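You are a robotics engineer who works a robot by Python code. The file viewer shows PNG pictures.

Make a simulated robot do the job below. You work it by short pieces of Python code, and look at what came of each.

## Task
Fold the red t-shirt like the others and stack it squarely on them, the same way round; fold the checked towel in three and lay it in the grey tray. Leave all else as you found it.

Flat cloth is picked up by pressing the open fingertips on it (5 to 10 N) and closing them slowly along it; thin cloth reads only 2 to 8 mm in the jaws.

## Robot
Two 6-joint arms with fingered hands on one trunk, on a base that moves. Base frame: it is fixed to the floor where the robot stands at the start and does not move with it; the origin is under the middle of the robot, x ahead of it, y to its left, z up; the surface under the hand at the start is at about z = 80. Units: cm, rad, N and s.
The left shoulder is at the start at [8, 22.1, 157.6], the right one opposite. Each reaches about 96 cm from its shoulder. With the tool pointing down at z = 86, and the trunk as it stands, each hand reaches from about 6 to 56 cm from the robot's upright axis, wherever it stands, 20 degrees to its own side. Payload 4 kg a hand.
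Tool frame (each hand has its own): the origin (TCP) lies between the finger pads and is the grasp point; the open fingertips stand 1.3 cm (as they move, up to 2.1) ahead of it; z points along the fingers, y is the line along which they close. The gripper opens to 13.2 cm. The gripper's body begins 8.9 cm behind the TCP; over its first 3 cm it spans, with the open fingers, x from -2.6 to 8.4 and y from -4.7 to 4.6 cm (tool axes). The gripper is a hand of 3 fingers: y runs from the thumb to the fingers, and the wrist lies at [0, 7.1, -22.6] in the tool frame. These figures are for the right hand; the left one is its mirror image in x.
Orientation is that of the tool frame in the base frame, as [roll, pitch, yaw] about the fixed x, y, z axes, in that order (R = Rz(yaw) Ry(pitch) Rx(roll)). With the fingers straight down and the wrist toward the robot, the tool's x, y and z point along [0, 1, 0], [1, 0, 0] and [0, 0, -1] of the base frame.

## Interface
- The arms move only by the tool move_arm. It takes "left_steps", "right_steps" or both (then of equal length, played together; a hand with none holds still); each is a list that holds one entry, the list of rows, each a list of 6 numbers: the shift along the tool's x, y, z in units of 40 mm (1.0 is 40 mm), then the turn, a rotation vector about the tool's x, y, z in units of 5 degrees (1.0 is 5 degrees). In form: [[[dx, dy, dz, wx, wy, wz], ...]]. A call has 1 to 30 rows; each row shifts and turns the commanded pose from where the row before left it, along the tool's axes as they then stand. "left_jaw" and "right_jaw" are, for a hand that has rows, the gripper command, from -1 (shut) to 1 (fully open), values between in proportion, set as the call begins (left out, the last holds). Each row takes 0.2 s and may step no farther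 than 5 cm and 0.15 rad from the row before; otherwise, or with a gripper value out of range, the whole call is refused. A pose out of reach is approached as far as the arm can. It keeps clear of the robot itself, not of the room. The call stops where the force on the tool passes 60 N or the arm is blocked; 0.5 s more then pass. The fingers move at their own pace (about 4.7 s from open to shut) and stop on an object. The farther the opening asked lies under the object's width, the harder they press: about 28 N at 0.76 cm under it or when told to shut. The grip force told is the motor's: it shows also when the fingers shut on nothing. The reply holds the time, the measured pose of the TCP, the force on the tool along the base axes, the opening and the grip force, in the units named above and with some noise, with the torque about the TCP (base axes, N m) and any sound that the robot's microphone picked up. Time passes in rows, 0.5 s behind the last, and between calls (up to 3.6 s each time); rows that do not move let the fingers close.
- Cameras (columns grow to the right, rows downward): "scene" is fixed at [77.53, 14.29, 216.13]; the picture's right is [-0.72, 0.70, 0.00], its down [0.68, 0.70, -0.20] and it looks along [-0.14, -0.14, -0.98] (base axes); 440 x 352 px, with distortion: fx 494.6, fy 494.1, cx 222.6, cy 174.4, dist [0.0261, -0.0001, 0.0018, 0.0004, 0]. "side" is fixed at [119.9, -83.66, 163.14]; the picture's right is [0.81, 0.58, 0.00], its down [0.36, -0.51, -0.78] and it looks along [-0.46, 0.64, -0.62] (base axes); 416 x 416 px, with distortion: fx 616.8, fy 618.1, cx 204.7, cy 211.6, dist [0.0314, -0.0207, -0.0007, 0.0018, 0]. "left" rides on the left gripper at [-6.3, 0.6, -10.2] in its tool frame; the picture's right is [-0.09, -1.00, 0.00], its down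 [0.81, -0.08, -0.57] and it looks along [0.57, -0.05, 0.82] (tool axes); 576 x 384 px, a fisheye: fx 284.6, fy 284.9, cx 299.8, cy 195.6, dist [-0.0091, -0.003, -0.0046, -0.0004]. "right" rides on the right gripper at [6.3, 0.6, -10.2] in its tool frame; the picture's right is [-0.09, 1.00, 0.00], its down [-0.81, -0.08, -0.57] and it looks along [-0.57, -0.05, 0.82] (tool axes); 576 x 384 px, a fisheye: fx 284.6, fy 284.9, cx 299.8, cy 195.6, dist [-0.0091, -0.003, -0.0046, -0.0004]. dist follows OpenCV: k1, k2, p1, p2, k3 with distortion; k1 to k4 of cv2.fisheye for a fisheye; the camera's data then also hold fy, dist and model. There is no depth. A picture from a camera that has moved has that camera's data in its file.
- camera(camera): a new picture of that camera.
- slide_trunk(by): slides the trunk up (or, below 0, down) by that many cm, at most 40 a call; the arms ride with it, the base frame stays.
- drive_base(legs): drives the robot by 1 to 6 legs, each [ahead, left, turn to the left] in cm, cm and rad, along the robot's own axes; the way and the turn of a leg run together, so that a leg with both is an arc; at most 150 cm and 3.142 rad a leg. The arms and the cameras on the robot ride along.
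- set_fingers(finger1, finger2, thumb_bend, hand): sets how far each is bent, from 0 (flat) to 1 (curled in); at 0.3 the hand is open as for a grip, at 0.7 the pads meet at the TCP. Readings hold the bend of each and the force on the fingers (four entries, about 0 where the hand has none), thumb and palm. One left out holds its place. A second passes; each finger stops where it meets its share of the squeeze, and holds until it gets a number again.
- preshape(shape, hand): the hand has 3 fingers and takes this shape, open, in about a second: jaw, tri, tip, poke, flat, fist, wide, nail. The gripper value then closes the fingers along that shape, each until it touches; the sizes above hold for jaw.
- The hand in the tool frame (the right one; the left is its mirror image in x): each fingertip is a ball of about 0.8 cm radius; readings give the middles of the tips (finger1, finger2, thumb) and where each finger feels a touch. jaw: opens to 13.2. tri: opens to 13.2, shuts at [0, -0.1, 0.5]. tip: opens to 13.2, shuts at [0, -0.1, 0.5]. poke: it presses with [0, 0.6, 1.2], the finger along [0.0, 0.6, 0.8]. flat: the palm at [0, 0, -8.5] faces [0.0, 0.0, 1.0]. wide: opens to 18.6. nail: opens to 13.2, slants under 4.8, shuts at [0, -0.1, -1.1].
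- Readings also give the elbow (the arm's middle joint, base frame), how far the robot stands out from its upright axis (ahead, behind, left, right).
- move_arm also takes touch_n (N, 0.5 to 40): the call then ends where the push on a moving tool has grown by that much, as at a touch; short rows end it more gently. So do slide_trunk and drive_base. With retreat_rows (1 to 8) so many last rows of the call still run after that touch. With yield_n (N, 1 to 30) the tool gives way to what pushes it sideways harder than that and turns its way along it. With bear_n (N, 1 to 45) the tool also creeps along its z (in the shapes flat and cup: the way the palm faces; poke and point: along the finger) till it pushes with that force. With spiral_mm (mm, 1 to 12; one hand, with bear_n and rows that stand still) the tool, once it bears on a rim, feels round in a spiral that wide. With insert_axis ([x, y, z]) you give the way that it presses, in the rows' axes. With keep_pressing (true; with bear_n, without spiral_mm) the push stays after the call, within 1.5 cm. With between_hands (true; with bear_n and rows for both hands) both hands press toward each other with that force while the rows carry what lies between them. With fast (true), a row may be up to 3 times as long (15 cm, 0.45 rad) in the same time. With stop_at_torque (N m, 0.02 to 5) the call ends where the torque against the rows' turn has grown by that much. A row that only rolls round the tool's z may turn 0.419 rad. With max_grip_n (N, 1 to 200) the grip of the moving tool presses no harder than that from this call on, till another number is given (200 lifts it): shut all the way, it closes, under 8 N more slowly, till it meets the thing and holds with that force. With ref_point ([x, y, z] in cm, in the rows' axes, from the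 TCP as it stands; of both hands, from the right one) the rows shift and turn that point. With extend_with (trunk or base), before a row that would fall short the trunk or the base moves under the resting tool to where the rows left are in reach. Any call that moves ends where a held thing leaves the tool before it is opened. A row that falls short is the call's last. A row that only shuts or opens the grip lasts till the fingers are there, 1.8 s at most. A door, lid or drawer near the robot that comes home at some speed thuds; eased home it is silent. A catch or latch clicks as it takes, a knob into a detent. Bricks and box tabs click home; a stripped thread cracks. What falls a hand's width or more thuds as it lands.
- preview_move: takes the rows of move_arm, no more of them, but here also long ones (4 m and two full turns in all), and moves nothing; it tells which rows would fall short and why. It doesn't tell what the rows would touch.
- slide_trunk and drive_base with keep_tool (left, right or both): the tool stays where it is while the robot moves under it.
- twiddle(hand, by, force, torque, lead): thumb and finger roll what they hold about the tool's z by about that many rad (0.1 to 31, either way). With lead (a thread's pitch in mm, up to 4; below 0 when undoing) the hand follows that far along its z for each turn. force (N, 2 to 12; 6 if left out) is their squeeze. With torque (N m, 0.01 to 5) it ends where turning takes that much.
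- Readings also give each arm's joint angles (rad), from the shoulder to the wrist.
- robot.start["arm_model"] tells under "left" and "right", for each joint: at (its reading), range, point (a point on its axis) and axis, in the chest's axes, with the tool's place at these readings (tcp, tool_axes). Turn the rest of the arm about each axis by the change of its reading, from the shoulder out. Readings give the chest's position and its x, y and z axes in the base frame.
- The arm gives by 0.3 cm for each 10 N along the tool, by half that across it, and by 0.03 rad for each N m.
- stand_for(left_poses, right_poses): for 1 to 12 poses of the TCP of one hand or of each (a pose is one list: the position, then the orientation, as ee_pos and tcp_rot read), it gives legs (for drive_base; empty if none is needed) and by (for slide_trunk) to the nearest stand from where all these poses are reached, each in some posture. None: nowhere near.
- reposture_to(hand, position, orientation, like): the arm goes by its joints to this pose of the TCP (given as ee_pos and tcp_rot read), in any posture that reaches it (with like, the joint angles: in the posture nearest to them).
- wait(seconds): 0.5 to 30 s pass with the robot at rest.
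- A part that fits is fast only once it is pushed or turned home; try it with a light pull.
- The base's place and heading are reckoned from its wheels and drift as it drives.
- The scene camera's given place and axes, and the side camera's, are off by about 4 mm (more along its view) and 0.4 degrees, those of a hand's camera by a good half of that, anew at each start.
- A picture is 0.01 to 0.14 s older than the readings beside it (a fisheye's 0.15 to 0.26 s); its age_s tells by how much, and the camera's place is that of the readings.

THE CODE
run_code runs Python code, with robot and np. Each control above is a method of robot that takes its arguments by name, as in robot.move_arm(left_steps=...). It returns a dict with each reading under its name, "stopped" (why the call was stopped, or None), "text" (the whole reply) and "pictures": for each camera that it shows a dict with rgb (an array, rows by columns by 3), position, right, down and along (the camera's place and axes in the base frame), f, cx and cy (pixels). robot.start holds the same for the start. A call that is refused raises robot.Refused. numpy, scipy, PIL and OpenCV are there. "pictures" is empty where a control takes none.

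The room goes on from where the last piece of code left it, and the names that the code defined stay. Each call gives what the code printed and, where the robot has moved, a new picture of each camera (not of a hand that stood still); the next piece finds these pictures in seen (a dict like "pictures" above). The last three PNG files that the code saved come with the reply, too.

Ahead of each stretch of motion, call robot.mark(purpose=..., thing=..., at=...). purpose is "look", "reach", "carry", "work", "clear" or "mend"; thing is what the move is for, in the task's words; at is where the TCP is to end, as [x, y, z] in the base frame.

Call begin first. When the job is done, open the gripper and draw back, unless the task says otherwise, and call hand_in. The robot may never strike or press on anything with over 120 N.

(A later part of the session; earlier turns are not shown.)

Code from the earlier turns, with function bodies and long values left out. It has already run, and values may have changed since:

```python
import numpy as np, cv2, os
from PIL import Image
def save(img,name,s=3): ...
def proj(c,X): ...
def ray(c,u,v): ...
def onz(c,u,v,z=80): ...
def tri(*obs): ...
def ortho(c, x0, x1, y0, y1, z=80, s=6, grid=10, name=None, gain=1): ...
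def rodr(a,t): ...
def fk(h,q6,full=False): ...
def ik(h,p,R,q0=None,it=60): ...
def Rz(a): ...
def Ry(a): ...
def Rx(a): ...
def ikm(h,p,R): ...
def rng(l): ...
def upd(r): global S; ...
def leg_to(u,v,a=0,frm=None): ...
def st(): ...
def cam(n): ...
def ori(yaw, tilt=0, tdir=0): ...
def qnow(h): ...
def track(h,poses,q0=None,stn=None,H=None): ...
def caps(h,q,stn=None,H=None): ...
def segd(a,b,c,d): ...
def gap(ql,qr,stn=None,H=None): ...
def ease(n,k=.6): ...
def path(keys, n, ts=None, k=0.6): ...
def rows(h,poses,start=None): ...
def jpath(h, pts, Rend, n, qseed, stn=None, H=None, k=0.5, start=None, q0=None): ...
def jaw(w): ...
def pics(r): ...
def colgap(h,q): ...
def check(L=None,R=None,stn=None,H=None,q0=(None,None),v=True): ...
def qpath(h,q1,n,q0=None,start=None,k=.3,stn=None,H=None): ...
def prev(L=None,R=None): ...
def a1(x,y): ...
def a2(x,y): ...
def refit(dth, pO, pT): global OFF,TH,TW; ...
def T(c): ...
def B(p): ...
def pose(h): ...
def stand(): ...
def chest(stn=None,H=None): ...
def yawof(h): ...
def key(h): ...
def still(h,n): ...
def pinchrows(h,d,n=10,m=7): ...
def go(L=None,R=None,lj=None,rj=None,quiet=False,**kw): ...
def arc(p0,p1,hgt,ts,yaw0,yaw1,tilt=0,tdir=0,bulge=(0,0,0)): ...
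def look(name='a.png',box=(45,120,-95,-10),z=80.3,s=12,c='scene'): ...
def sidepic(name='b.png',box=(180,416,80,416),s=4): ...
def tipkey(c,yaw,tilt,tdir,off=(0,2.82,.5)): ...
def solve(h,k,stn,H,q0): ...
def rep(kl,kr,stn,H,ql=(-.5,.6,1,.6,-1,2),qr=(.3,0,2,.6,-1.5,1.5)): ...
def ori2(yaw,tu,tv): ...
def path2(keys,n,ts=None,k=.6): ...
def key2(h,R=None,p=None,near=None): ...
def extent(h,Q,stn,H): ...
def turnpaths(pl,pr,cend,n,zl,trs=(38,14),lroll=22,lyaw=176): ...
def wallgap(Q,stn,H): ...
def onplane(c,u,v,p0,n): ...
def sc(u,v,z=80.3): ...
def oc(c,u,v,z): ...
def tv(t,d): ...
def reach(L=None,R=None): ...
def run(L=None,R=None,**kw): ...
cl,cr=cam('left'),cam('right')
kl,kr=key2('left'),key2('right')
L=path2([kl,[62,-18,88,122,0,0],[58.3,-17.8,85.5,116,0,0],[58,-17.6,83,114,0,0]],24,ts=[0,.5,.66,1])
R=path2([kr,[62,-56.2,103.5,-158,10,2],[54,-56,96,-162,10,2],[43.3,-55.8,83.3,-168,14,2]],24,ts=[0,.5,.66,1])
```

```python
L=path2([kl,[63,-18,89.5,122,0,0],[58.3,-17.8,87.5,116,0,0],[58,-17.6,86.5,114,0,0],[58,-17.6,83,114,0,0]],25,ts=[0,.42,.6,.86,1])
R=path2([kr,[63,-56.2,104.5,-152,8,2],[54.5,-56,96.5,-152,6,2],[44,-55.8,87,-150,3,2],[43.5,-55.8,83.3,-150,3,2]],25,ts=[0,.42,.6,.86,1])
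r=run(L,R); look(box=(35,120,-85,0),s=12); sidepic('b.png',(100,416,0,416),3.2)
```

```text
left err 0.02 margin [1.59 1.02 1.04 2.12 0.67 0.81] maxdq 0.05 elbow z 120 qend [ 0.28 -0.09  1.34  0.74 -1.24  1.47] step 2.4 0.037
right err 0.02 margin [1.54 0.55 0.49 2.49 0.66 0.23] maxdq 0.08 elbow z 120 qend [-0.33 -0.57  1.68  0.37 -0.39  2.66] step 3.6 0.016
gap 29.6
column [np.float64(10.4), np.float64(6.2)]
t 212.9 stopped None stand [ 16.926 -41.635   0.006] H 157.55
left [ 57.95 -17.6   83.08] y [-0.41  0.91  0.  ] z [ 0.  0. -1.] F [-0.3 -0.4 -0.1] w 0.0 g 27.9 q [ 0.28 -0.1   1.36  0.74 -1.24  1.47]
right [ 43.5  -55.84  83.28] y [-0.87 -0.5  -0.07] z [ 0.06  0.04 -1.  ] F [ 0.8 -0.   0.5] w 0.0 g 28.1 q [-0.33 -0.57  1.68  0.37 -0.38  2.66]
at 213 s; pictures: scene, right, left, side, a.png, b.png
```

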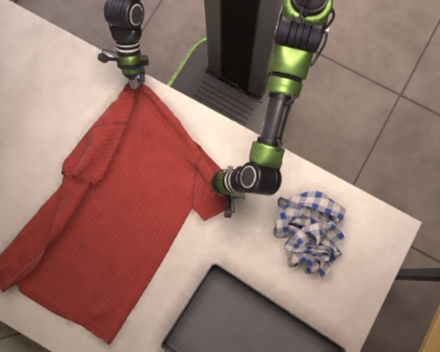

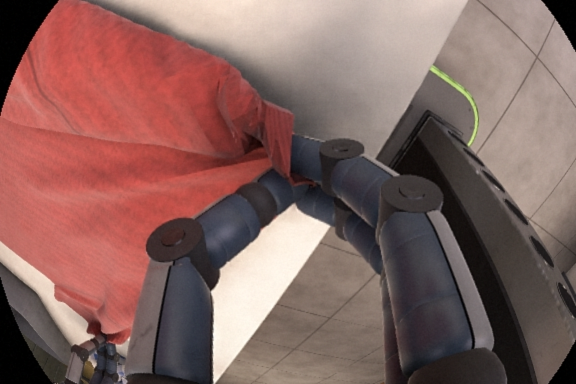

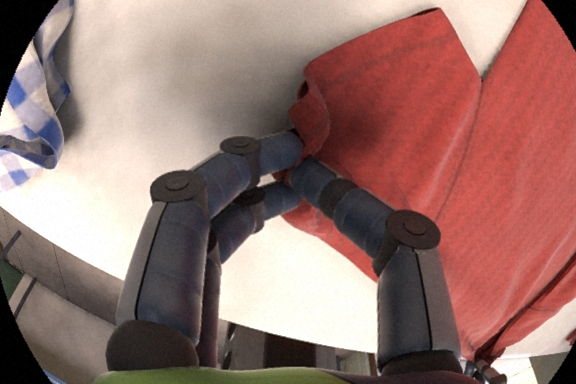

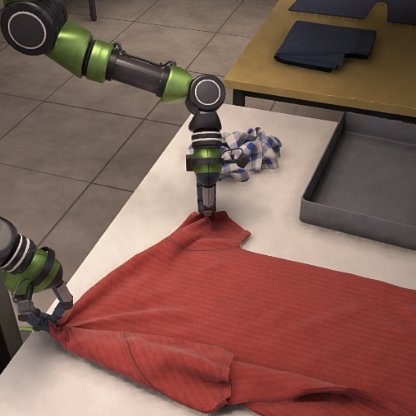

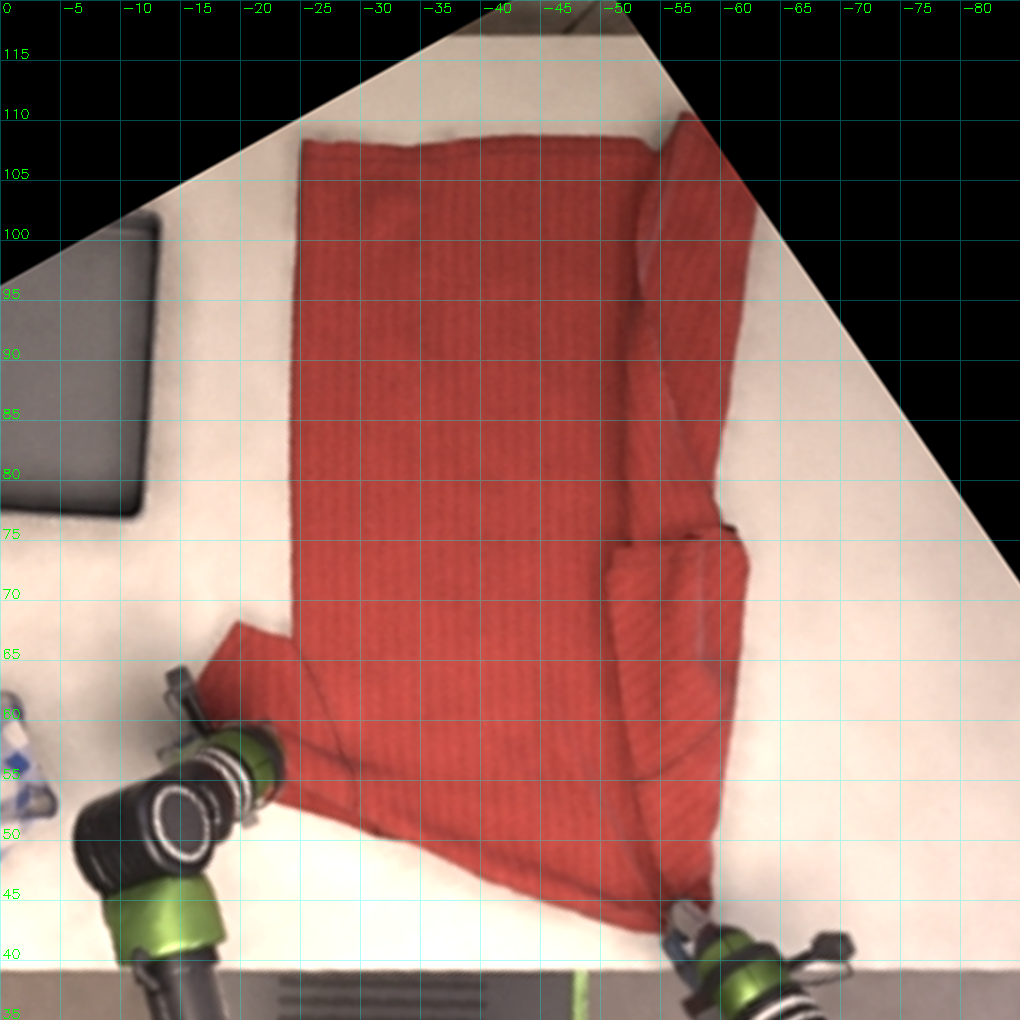

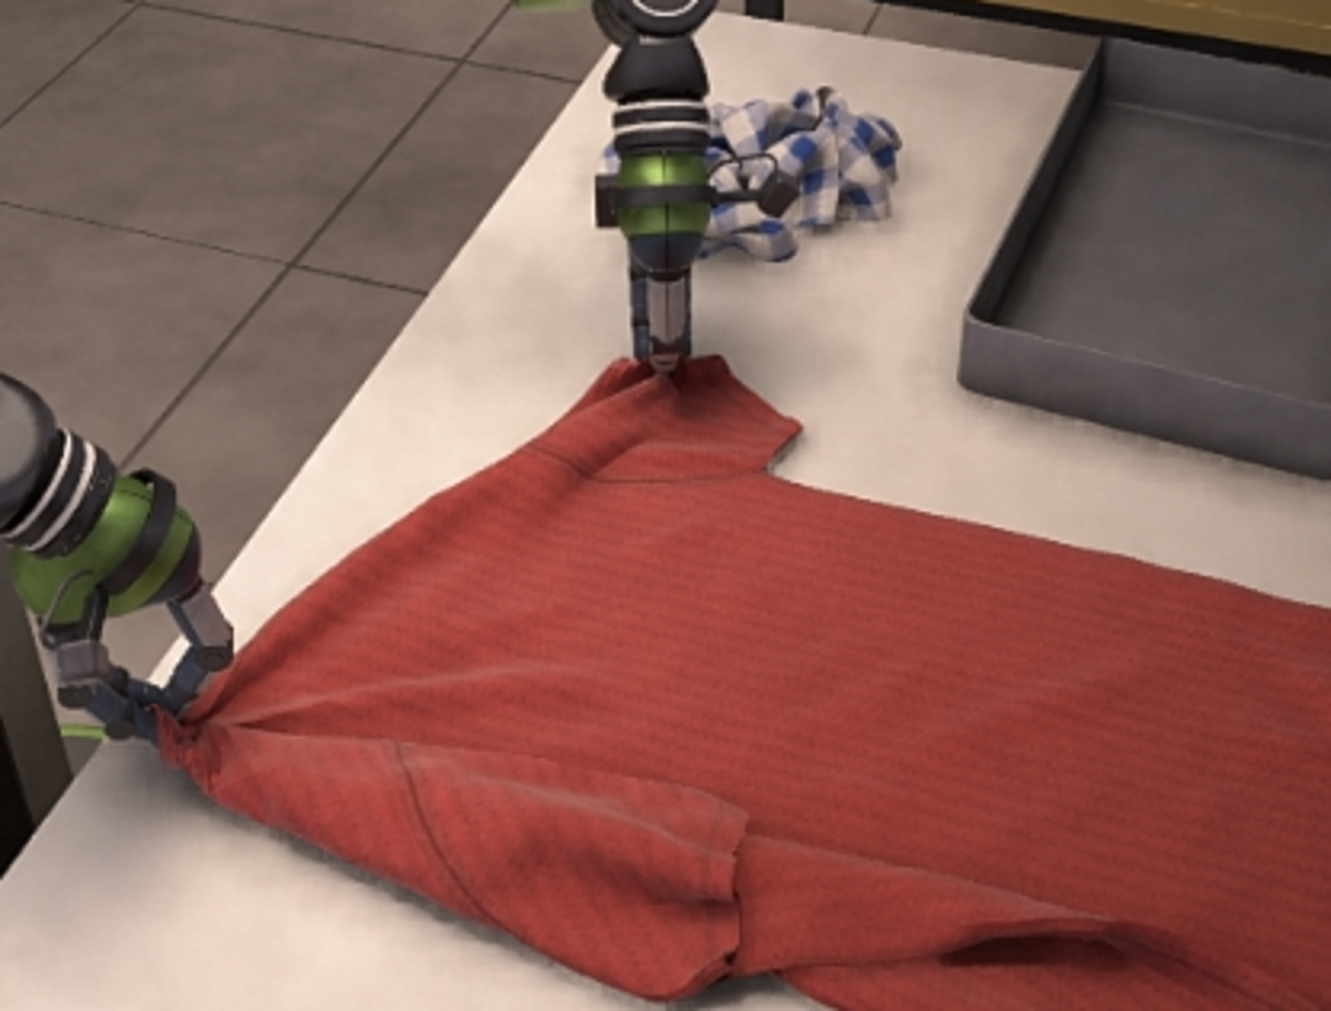

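```python
kl,kr=key2('left'),key2('right'); kl=np.array(kl);kr=np.array(kr)
d=lambda du,dz:np.array([du,0,dz,0,0,0])
L=path2([kl,kl+d(2,8),kl+d(4,14)],8);R=path2([kr,kr+d(2,8),kr+d(4,14)],8)
r=run(L,R); look(box=(35,120,-85,0),s=12); sidepic('b.png',(100,416,0,416),3.2)
```

```text
left err 0.01 margin [1.6  1.05 0.83 2.13 0.47 1.23] maxdq 0.07 elbow z 120 qend [ 0.24 -0.07  1.74  0.68 -1.54  1.77] step 2.4 0.0
right err 0.02 margin [1.55 0.54 0.44 2.5  1.2  0.25] maxdq 0.08 elbow z 124 qend [-0.24 -0.6   2.13  0.27 -0.81  2.75] step 2.4 0.0
gap 29.4
column [np.float64(11.5), np.float64(7.0)]
t 215.4 stopped None stand [ 16.926 -41.635   0.006] H 157.55
left [ 61.97 -17.58  97.03] y [-0.41  0.91  0.  ] z [ 0.  0. -1.] F [-0.5 -0.9 -0.3] w 0.0 g 28.2 q [ 0.25 -0.08  1.75  0.69 -1.54  1.77]
right [ 47.61 -55.78  97.17] y [-0.87 -0.49 -0.07] z [ 0.06  0.04 -1.  ] F [ 0.3  0.  -0.4] w 0.0 g 27.9 q [-0.25 -0.61  2.13  0.27 -0.8   2.76]
at 217 s; pictures: scene, right, left, side, a.png, b.png
```

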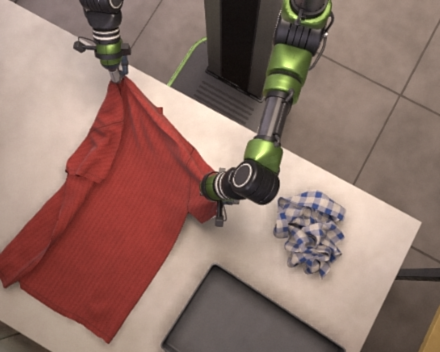

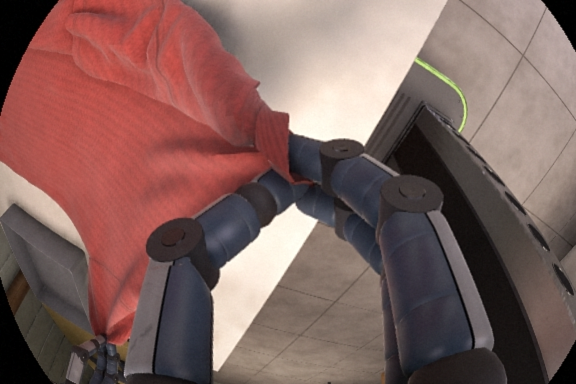

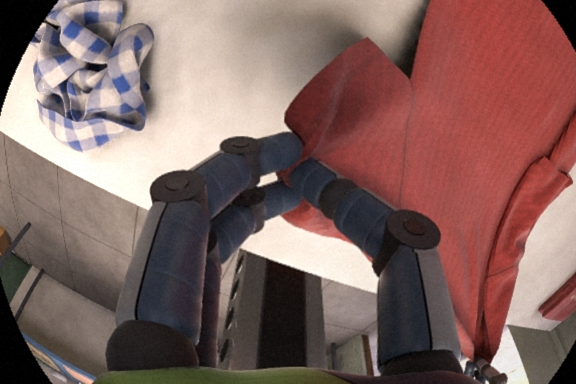

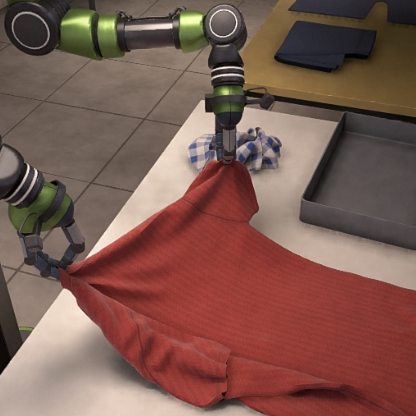

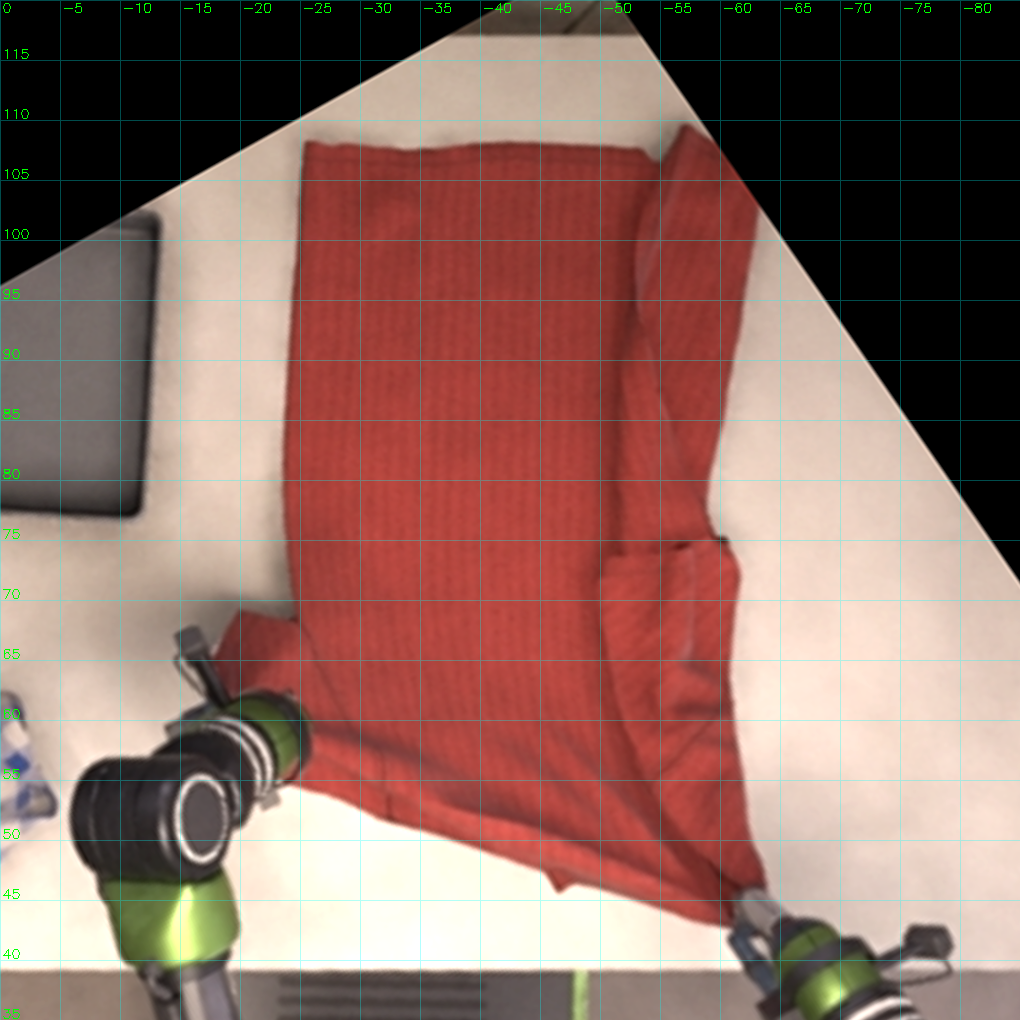

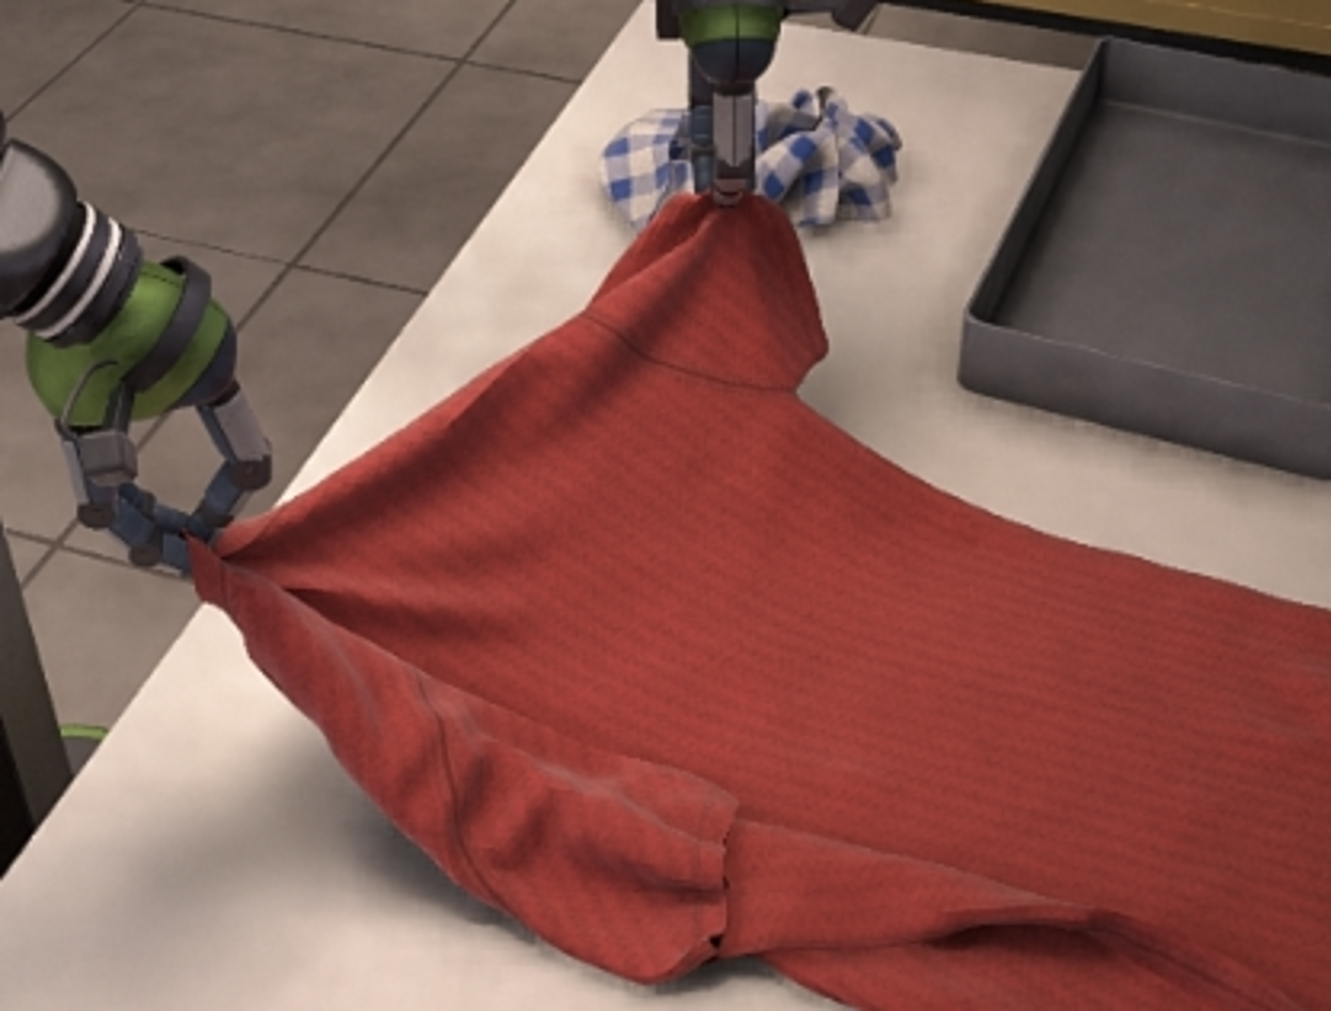

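```python
kl,kr=np.array(key2('left')),np.array(key2('right'))
L=path2([kl,kl+d(0,-6),kl+d(3,-10.5),kl+d(7,-14.5)],12);R=path2([kr,kr+d(0,-6),kr+d(3,-10.5),kr+d(7,-14.5)],12)
r=run(L,R); look(box=(35,120,-85,0),s=12); sidepic('b.png',(100,416,0,416),3.2)
```

```text
left err 0.02 margin [1.62 1.08 0.85 2.1  0.49 1.25] maxdq 0.1 elbow z 120 qend [ 0.2   0.24  0.92  0.77 -1.13  1.45] step 2.1 0.0
right err 0.02 margin [1.62 0.56 0.47 2.36 1.22 0.25] maxdq 0.07 elbow z 121 qend [-0.17 -0.3   1.5   0.5  -0.52  2.45] step 2.1 0.0
gap 29.5
column [np.float64(12.0), np.float64(6.5)]
t 224.6 stopped None stand [ 16.916 -41.632   0.006] H 157.56
left [ 68.99 -17.58  82.58] y [-0.41  0.91  0.  ] z [-0.  0. -1.] F [-0.5 -0.5  1.4] w 0.0 g 28.1 q [ 0.2   0.22  0.96  0.76 -1.14  1.46]
right [ 54.57 -55.77  82.8 ] y [-0.87 -0.5  -0.07] z [ 0.06  0.04 -1.  ] F [-1.2  0.2  3.3] w 0.0 g 28.5 q [-0.17 -0.31  1.52  0.5  -0.52  2.45]
at 226 s; pictures: scene, right, left, side, a.png, b.png
```

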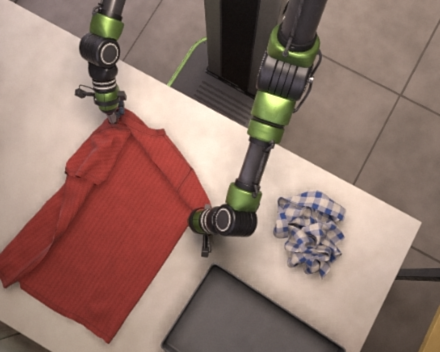

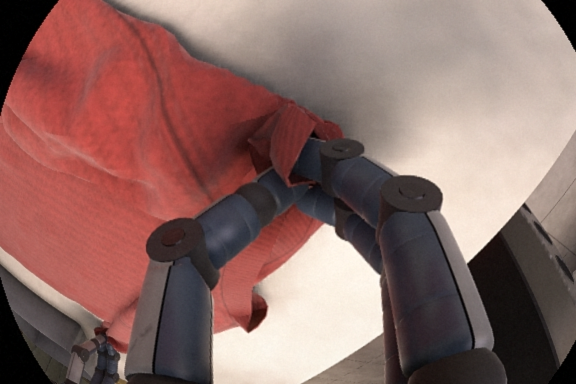

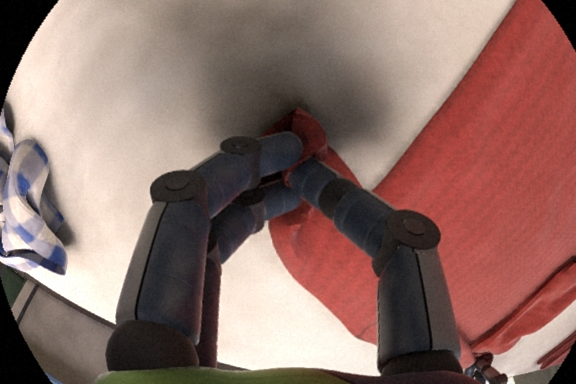

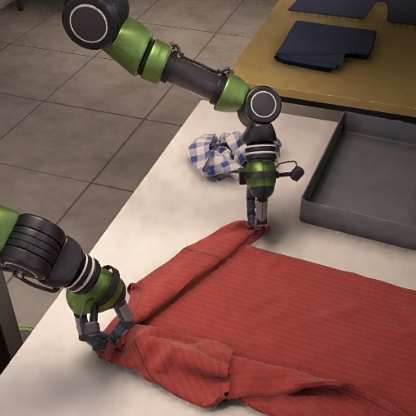

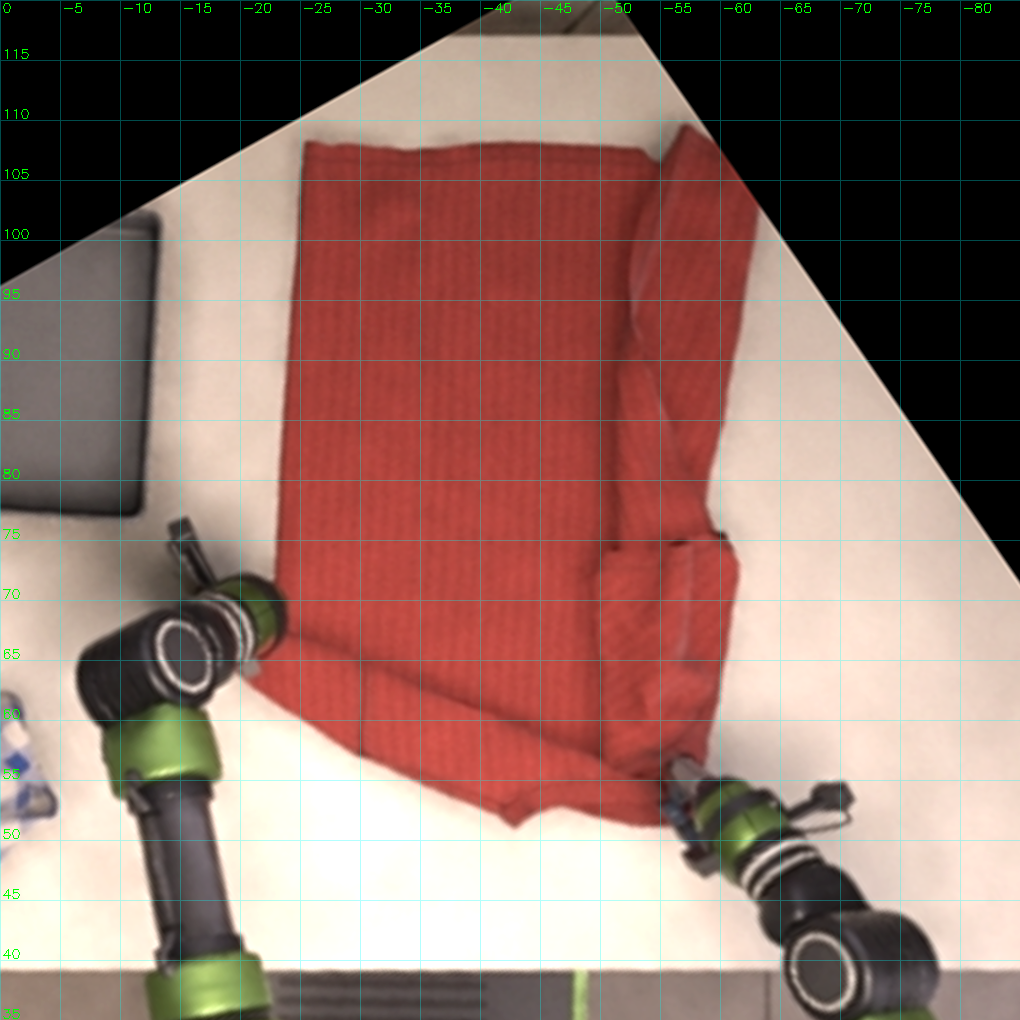

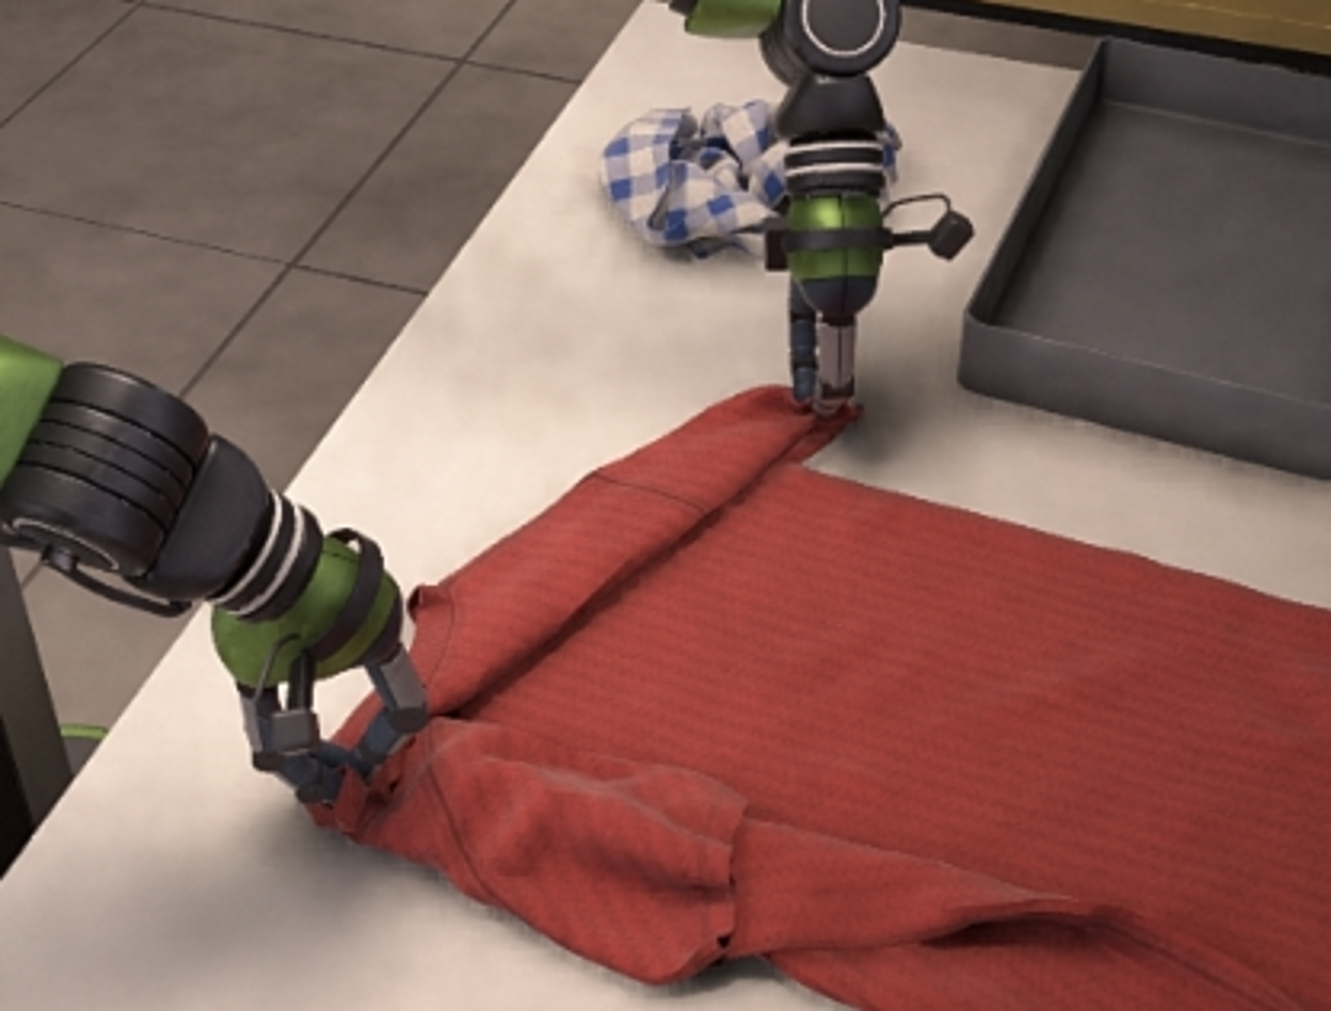

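```python
import inspect
st()
```

```text
t 224.6 stopped None stand [ 16.916 -41.632   0.006] H 157.56
left [ 68.99 -17.58  82.58] y [-0.41  0.91  0.  ] z [-0.  0. -1.] F [-0.5 -0.5  1.4] w 0.0 g 28.1 q [ 0.2   0.22  0.96  0.76 -1.14  1.46]
right [ 54.57 -55.77  82.8 ] y [-0.87 -0.5  -0.07] z [ 0.06  0.04 -1.  ] F [-1.2  0.2  3.3] w 0.0 g 28.5 q [-0.17 -0.31  1.52  0.5  -0.52  2.45]
at 226 s; pictures: none, as the robot has not moved
```

```python
look('a.png',(30,125,-95,-5),80.5,10)
sidepic('b.png',(100,416,0,416),3)
c=cam('right'); save(c['rgb'],'c.png',2)
```

```text
at 227 s; pictures: a.png, b.png, c.png
```

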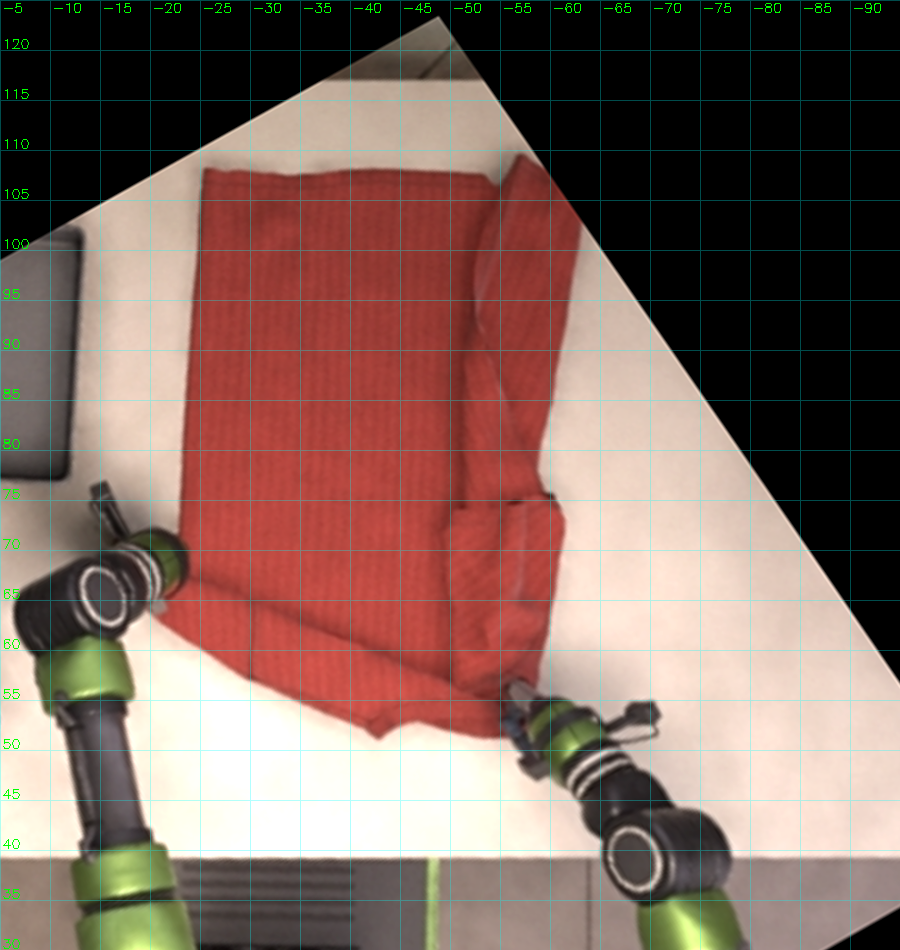

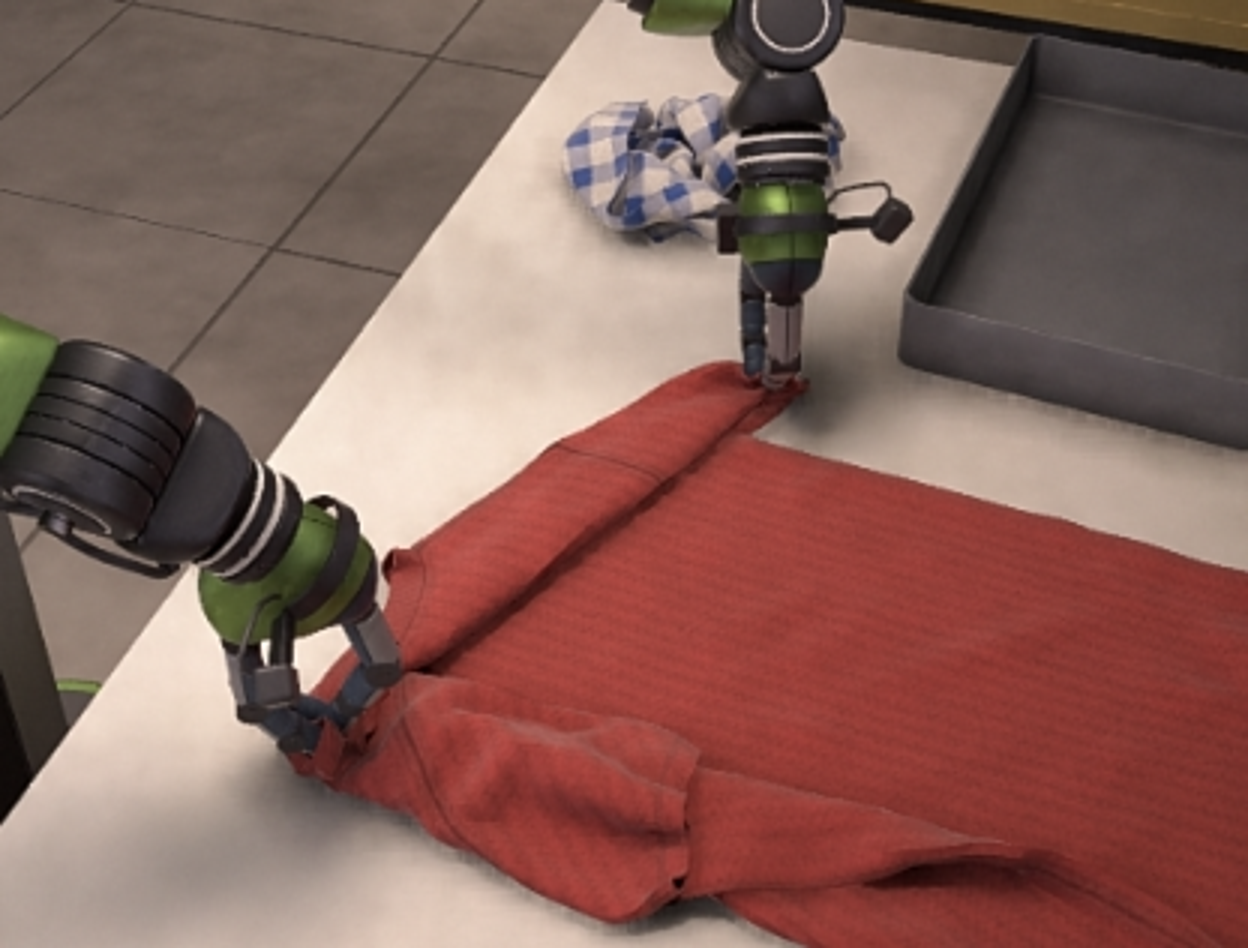

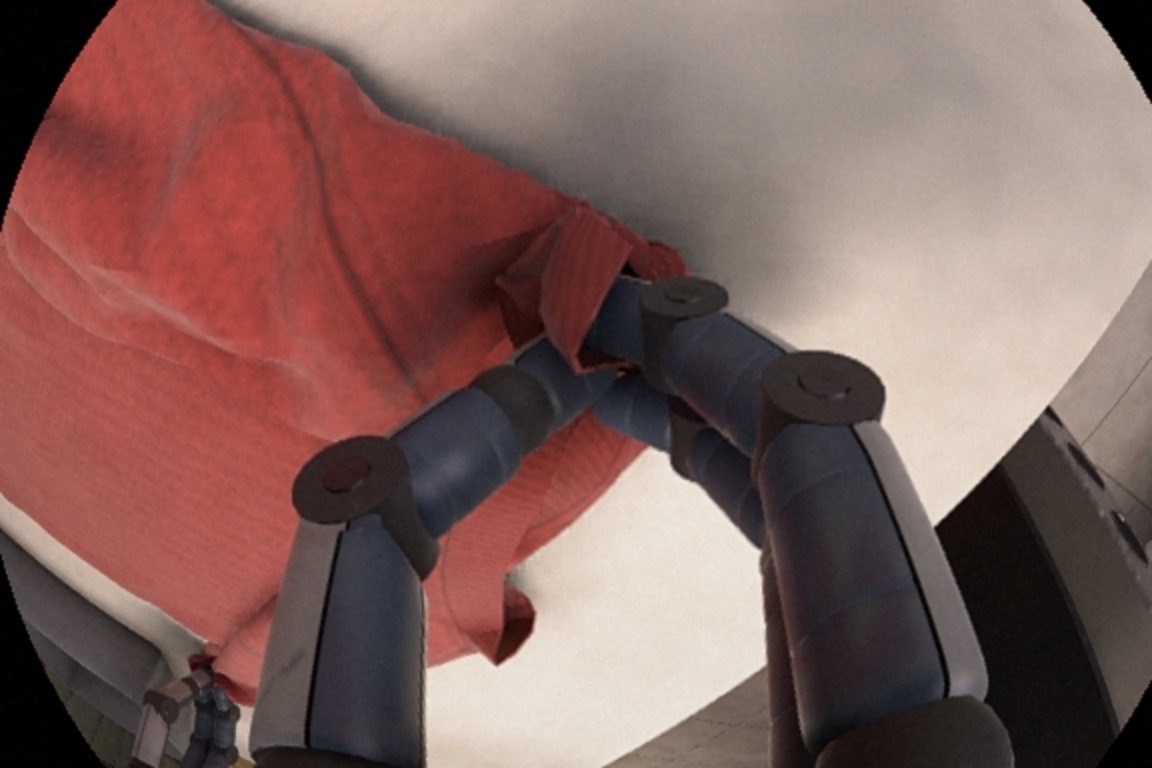

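```python
kl=key2('left'); kr=key2('right'); print(np.round(kl,1),np.round(kr,1))
L=path2([kl,[63.5,-15.6,83.2,114,0,0],[57.5,-13.6,82.4,114,0,0]],12)
R=path2([kr,[49,-54.2,83.4,kr[3],2,1],[43.4,-52.6,82.6,kr[3],0,0]],12)
check(L,R); prev(L,R)
```

```text
[ 69.  -17.6  82.6 114.1  -0.    0.1] [  54.6  -55.8   82.8 -150.2    3.2    2.1]
left err 0.02 margin [1.47 1.1  0.92 2.1  0.71 1.54] maxdq 0.05 elbow z 120 qend [ 0.4  -0.06  1.28  0.73 -1.3   1.36] step 1.4 0.0
right err 0.72 margin [1.38 0.65 0.93 2.38 1.48 0.  ] maxdq 0.09 elbow z 121 qend [-0.48 -0.5   1.64  0.13 -0.44  3.  ] step 1.3 0.008
gap 28.7
column [np.float64(12.2), np.float64(7.1)]
['right hand would fall short: row 10, 12 (row 10: joint 6 at its end (1 is at the shoulder); short by 0.7 cm and 0.0 rad; another posture of the arm reaches the last pose; with extend_with the robot looks for a place from which the rows are in reach)']
at 227 s; pictures: scene, side
```

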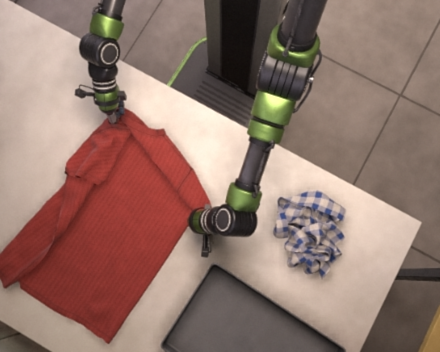

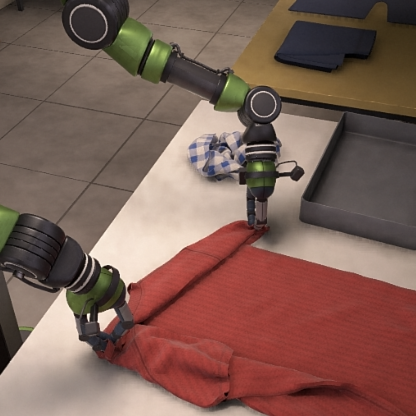

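```python
for y in (-135,-142,-160,-170):
    R=path2([kr,[49,-54.2,83.4,(kr[3]+y)/2,2,1],[43.4,-52.6,82.6,y,0,0]],12)
    print(y); check(None,R)
```

```text
-135
right err 0.02 margin [1.44 0.66 0.93 2.36 1.46 0.54] maxdq 0.03 elbow z 121 qend [-0.43 -0.49  1.64  0.46 -0.53  2.46] step 1.3 0.03
gap 30.0
column [np.float64(7.0)]
-142
right err 0.02 margin [1.38 0.65 0.93 2.37 1.48 0.22] maxdq 0.04 elbow z 121 qend [-0.49 -0.5   1.64  0.25 -0.47  2.78] step 1.3 0.017
gap 29.5
column [np.float64(7.0)]
-160
right err 2.5 margin [1.48 0.64 0.93 2.39 1.49 0.  ] maxdq 0.14 elbow z 121 qend [-0.39 -0.51  1.63  0.2  -0.42  3.  ] step 1.3 0.02
gap 30.1
column [np.float64(7.1)]
-170
right err 4.29 margin [1.54 0.63 0.93 2.4  1.49 0.  ] maxdq 0.16 elbow z 121 qend [-0.3  -0.52  1.63  0.27 -0.4   3.  ] step 1.3 0.039
gap 30.5
column [np.float64(7.2)]
at 227 s; pictures: none, as the robot has not moved
```

```python
R=path2([kr,[49,-54.2,83.4,-144,2,1],[43.4,-52.6,82.6,-138,0,0]],12)
robot.mark(purpose='mend',thing='red t-shirt',at=B([43.4,-52.6,82.6]))
run(L,R)
look('a.png',(30,125,-95,-5),80.5,10)
sidepic('b.png',(100,416,0,416),3)
```

```text
left err 0.02 margin [1.47 1.1  0.92 2.1  0.71 1.54] maxdq 0.05 elbow z 120 qend [ 0.4  -0.06  1.28  0.73 -1.3   1.36] step 1.4 0.0
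right err 0.02 margin [1.41 0.66 0.93 2.37 1.47 0.41] maxdq 0.03 elbow z 121 qend [-0.45 -0.49  1.64  0.38 -0.5   2.59] step 1.3 0.025
gap 29.0
column [np.float64(12.2), np.float64(7.0)]
t 230.5 stopped None stand [ 16.926 -41.635   0.006] H 157.56
left [ 57.49 -13.6   82.32] y [-0.41  0.91 -0.  ] z [ 0.  0. -1.] F [ 0.3 -0.8  0.5] w 0.0 g 28.1 q [ 0.4  -0.07  1.3   0.73 -1.3   1.36]
right [ 43.4  -52.66  82.56] y [-0.74 -0.67  0.  ] z [-0.  0. -1.] F [ 1.1 -0.   0.6] w 0.0 g 28.4 q [-0.46 -0.5   1.64  0.39 -0.49  2.58]
at 230 s; pictures: scene, right, left, side, a.png, b.png
```

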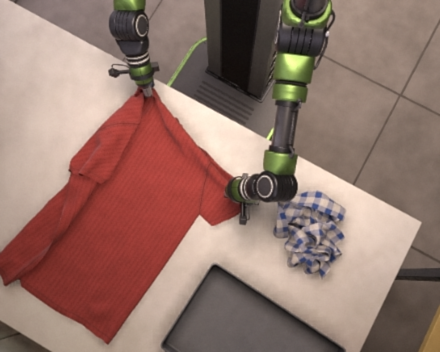

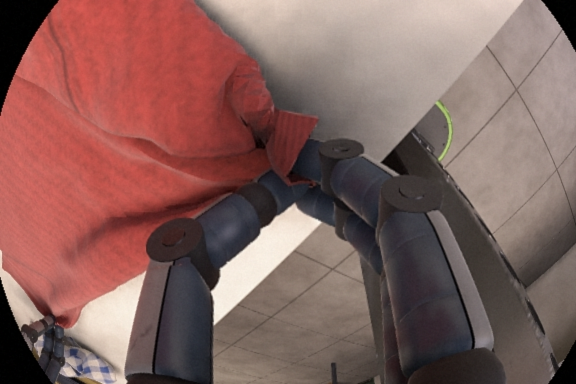

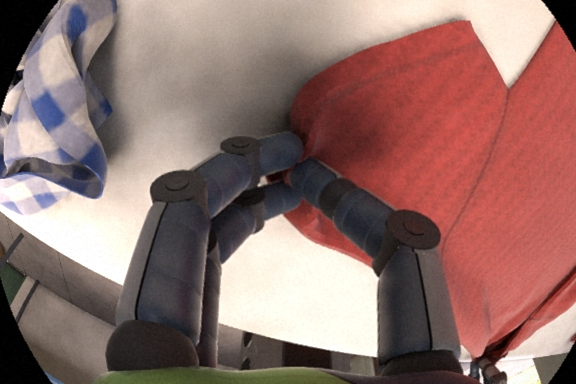

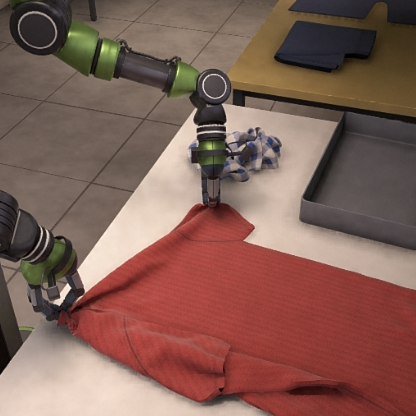

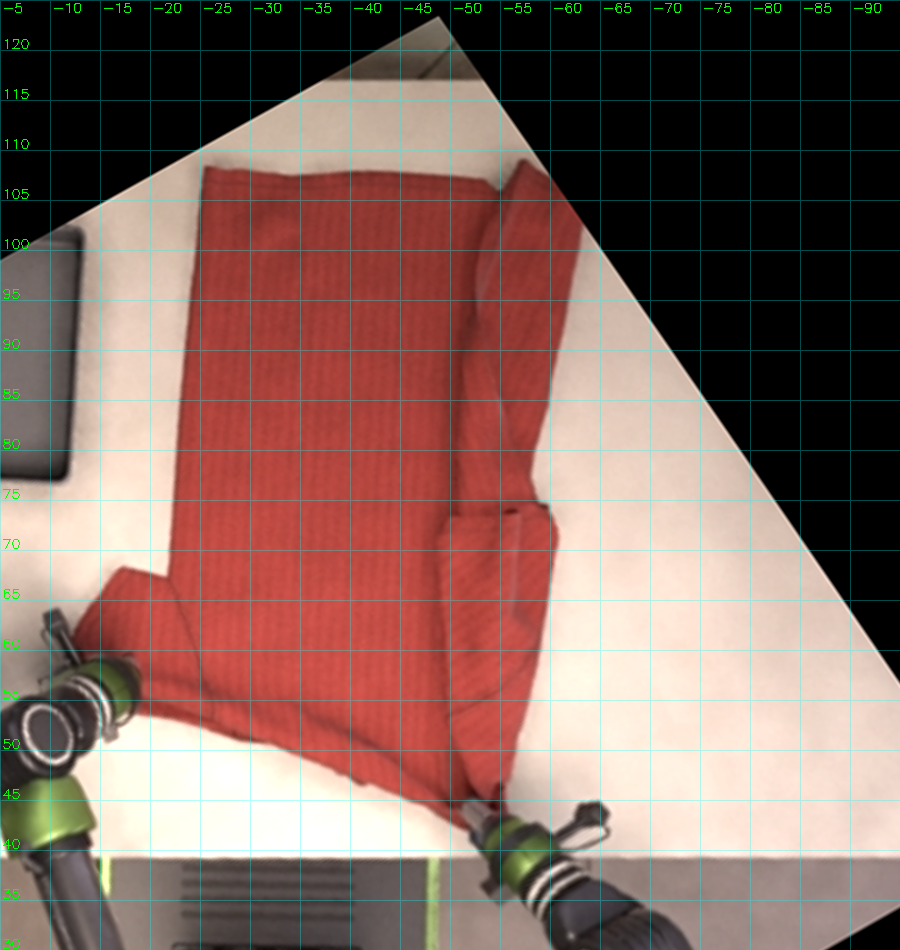

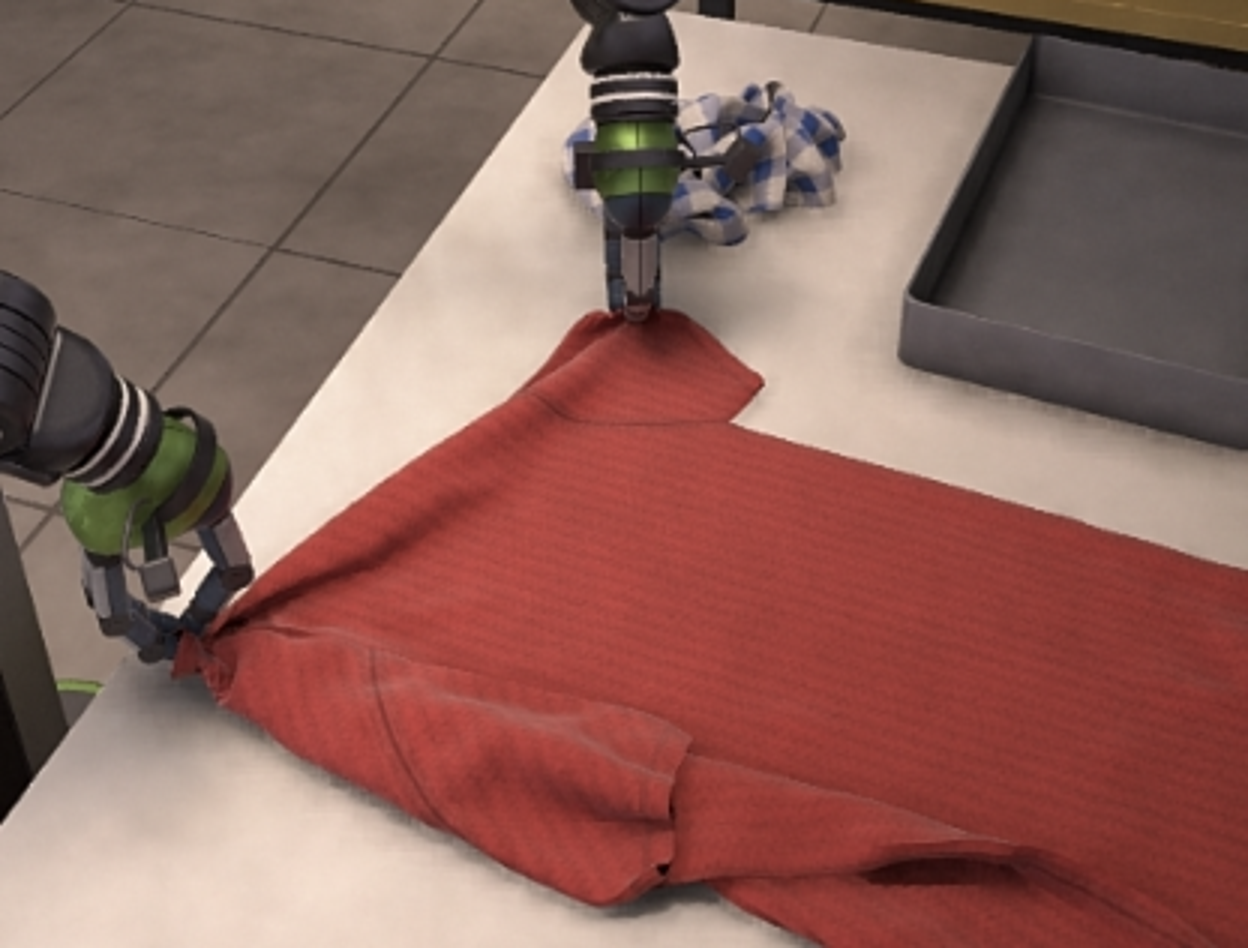

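```python
c=cam('right'); save(c['rgb'],'c.png',2)
c=cam('left'); save(c['rgb'],'b.png',2)
look('a.png',(35,75,-65,-5),80.8,18)
```

```text
at 230 s; pictures: c.png, b.png, a.png
```

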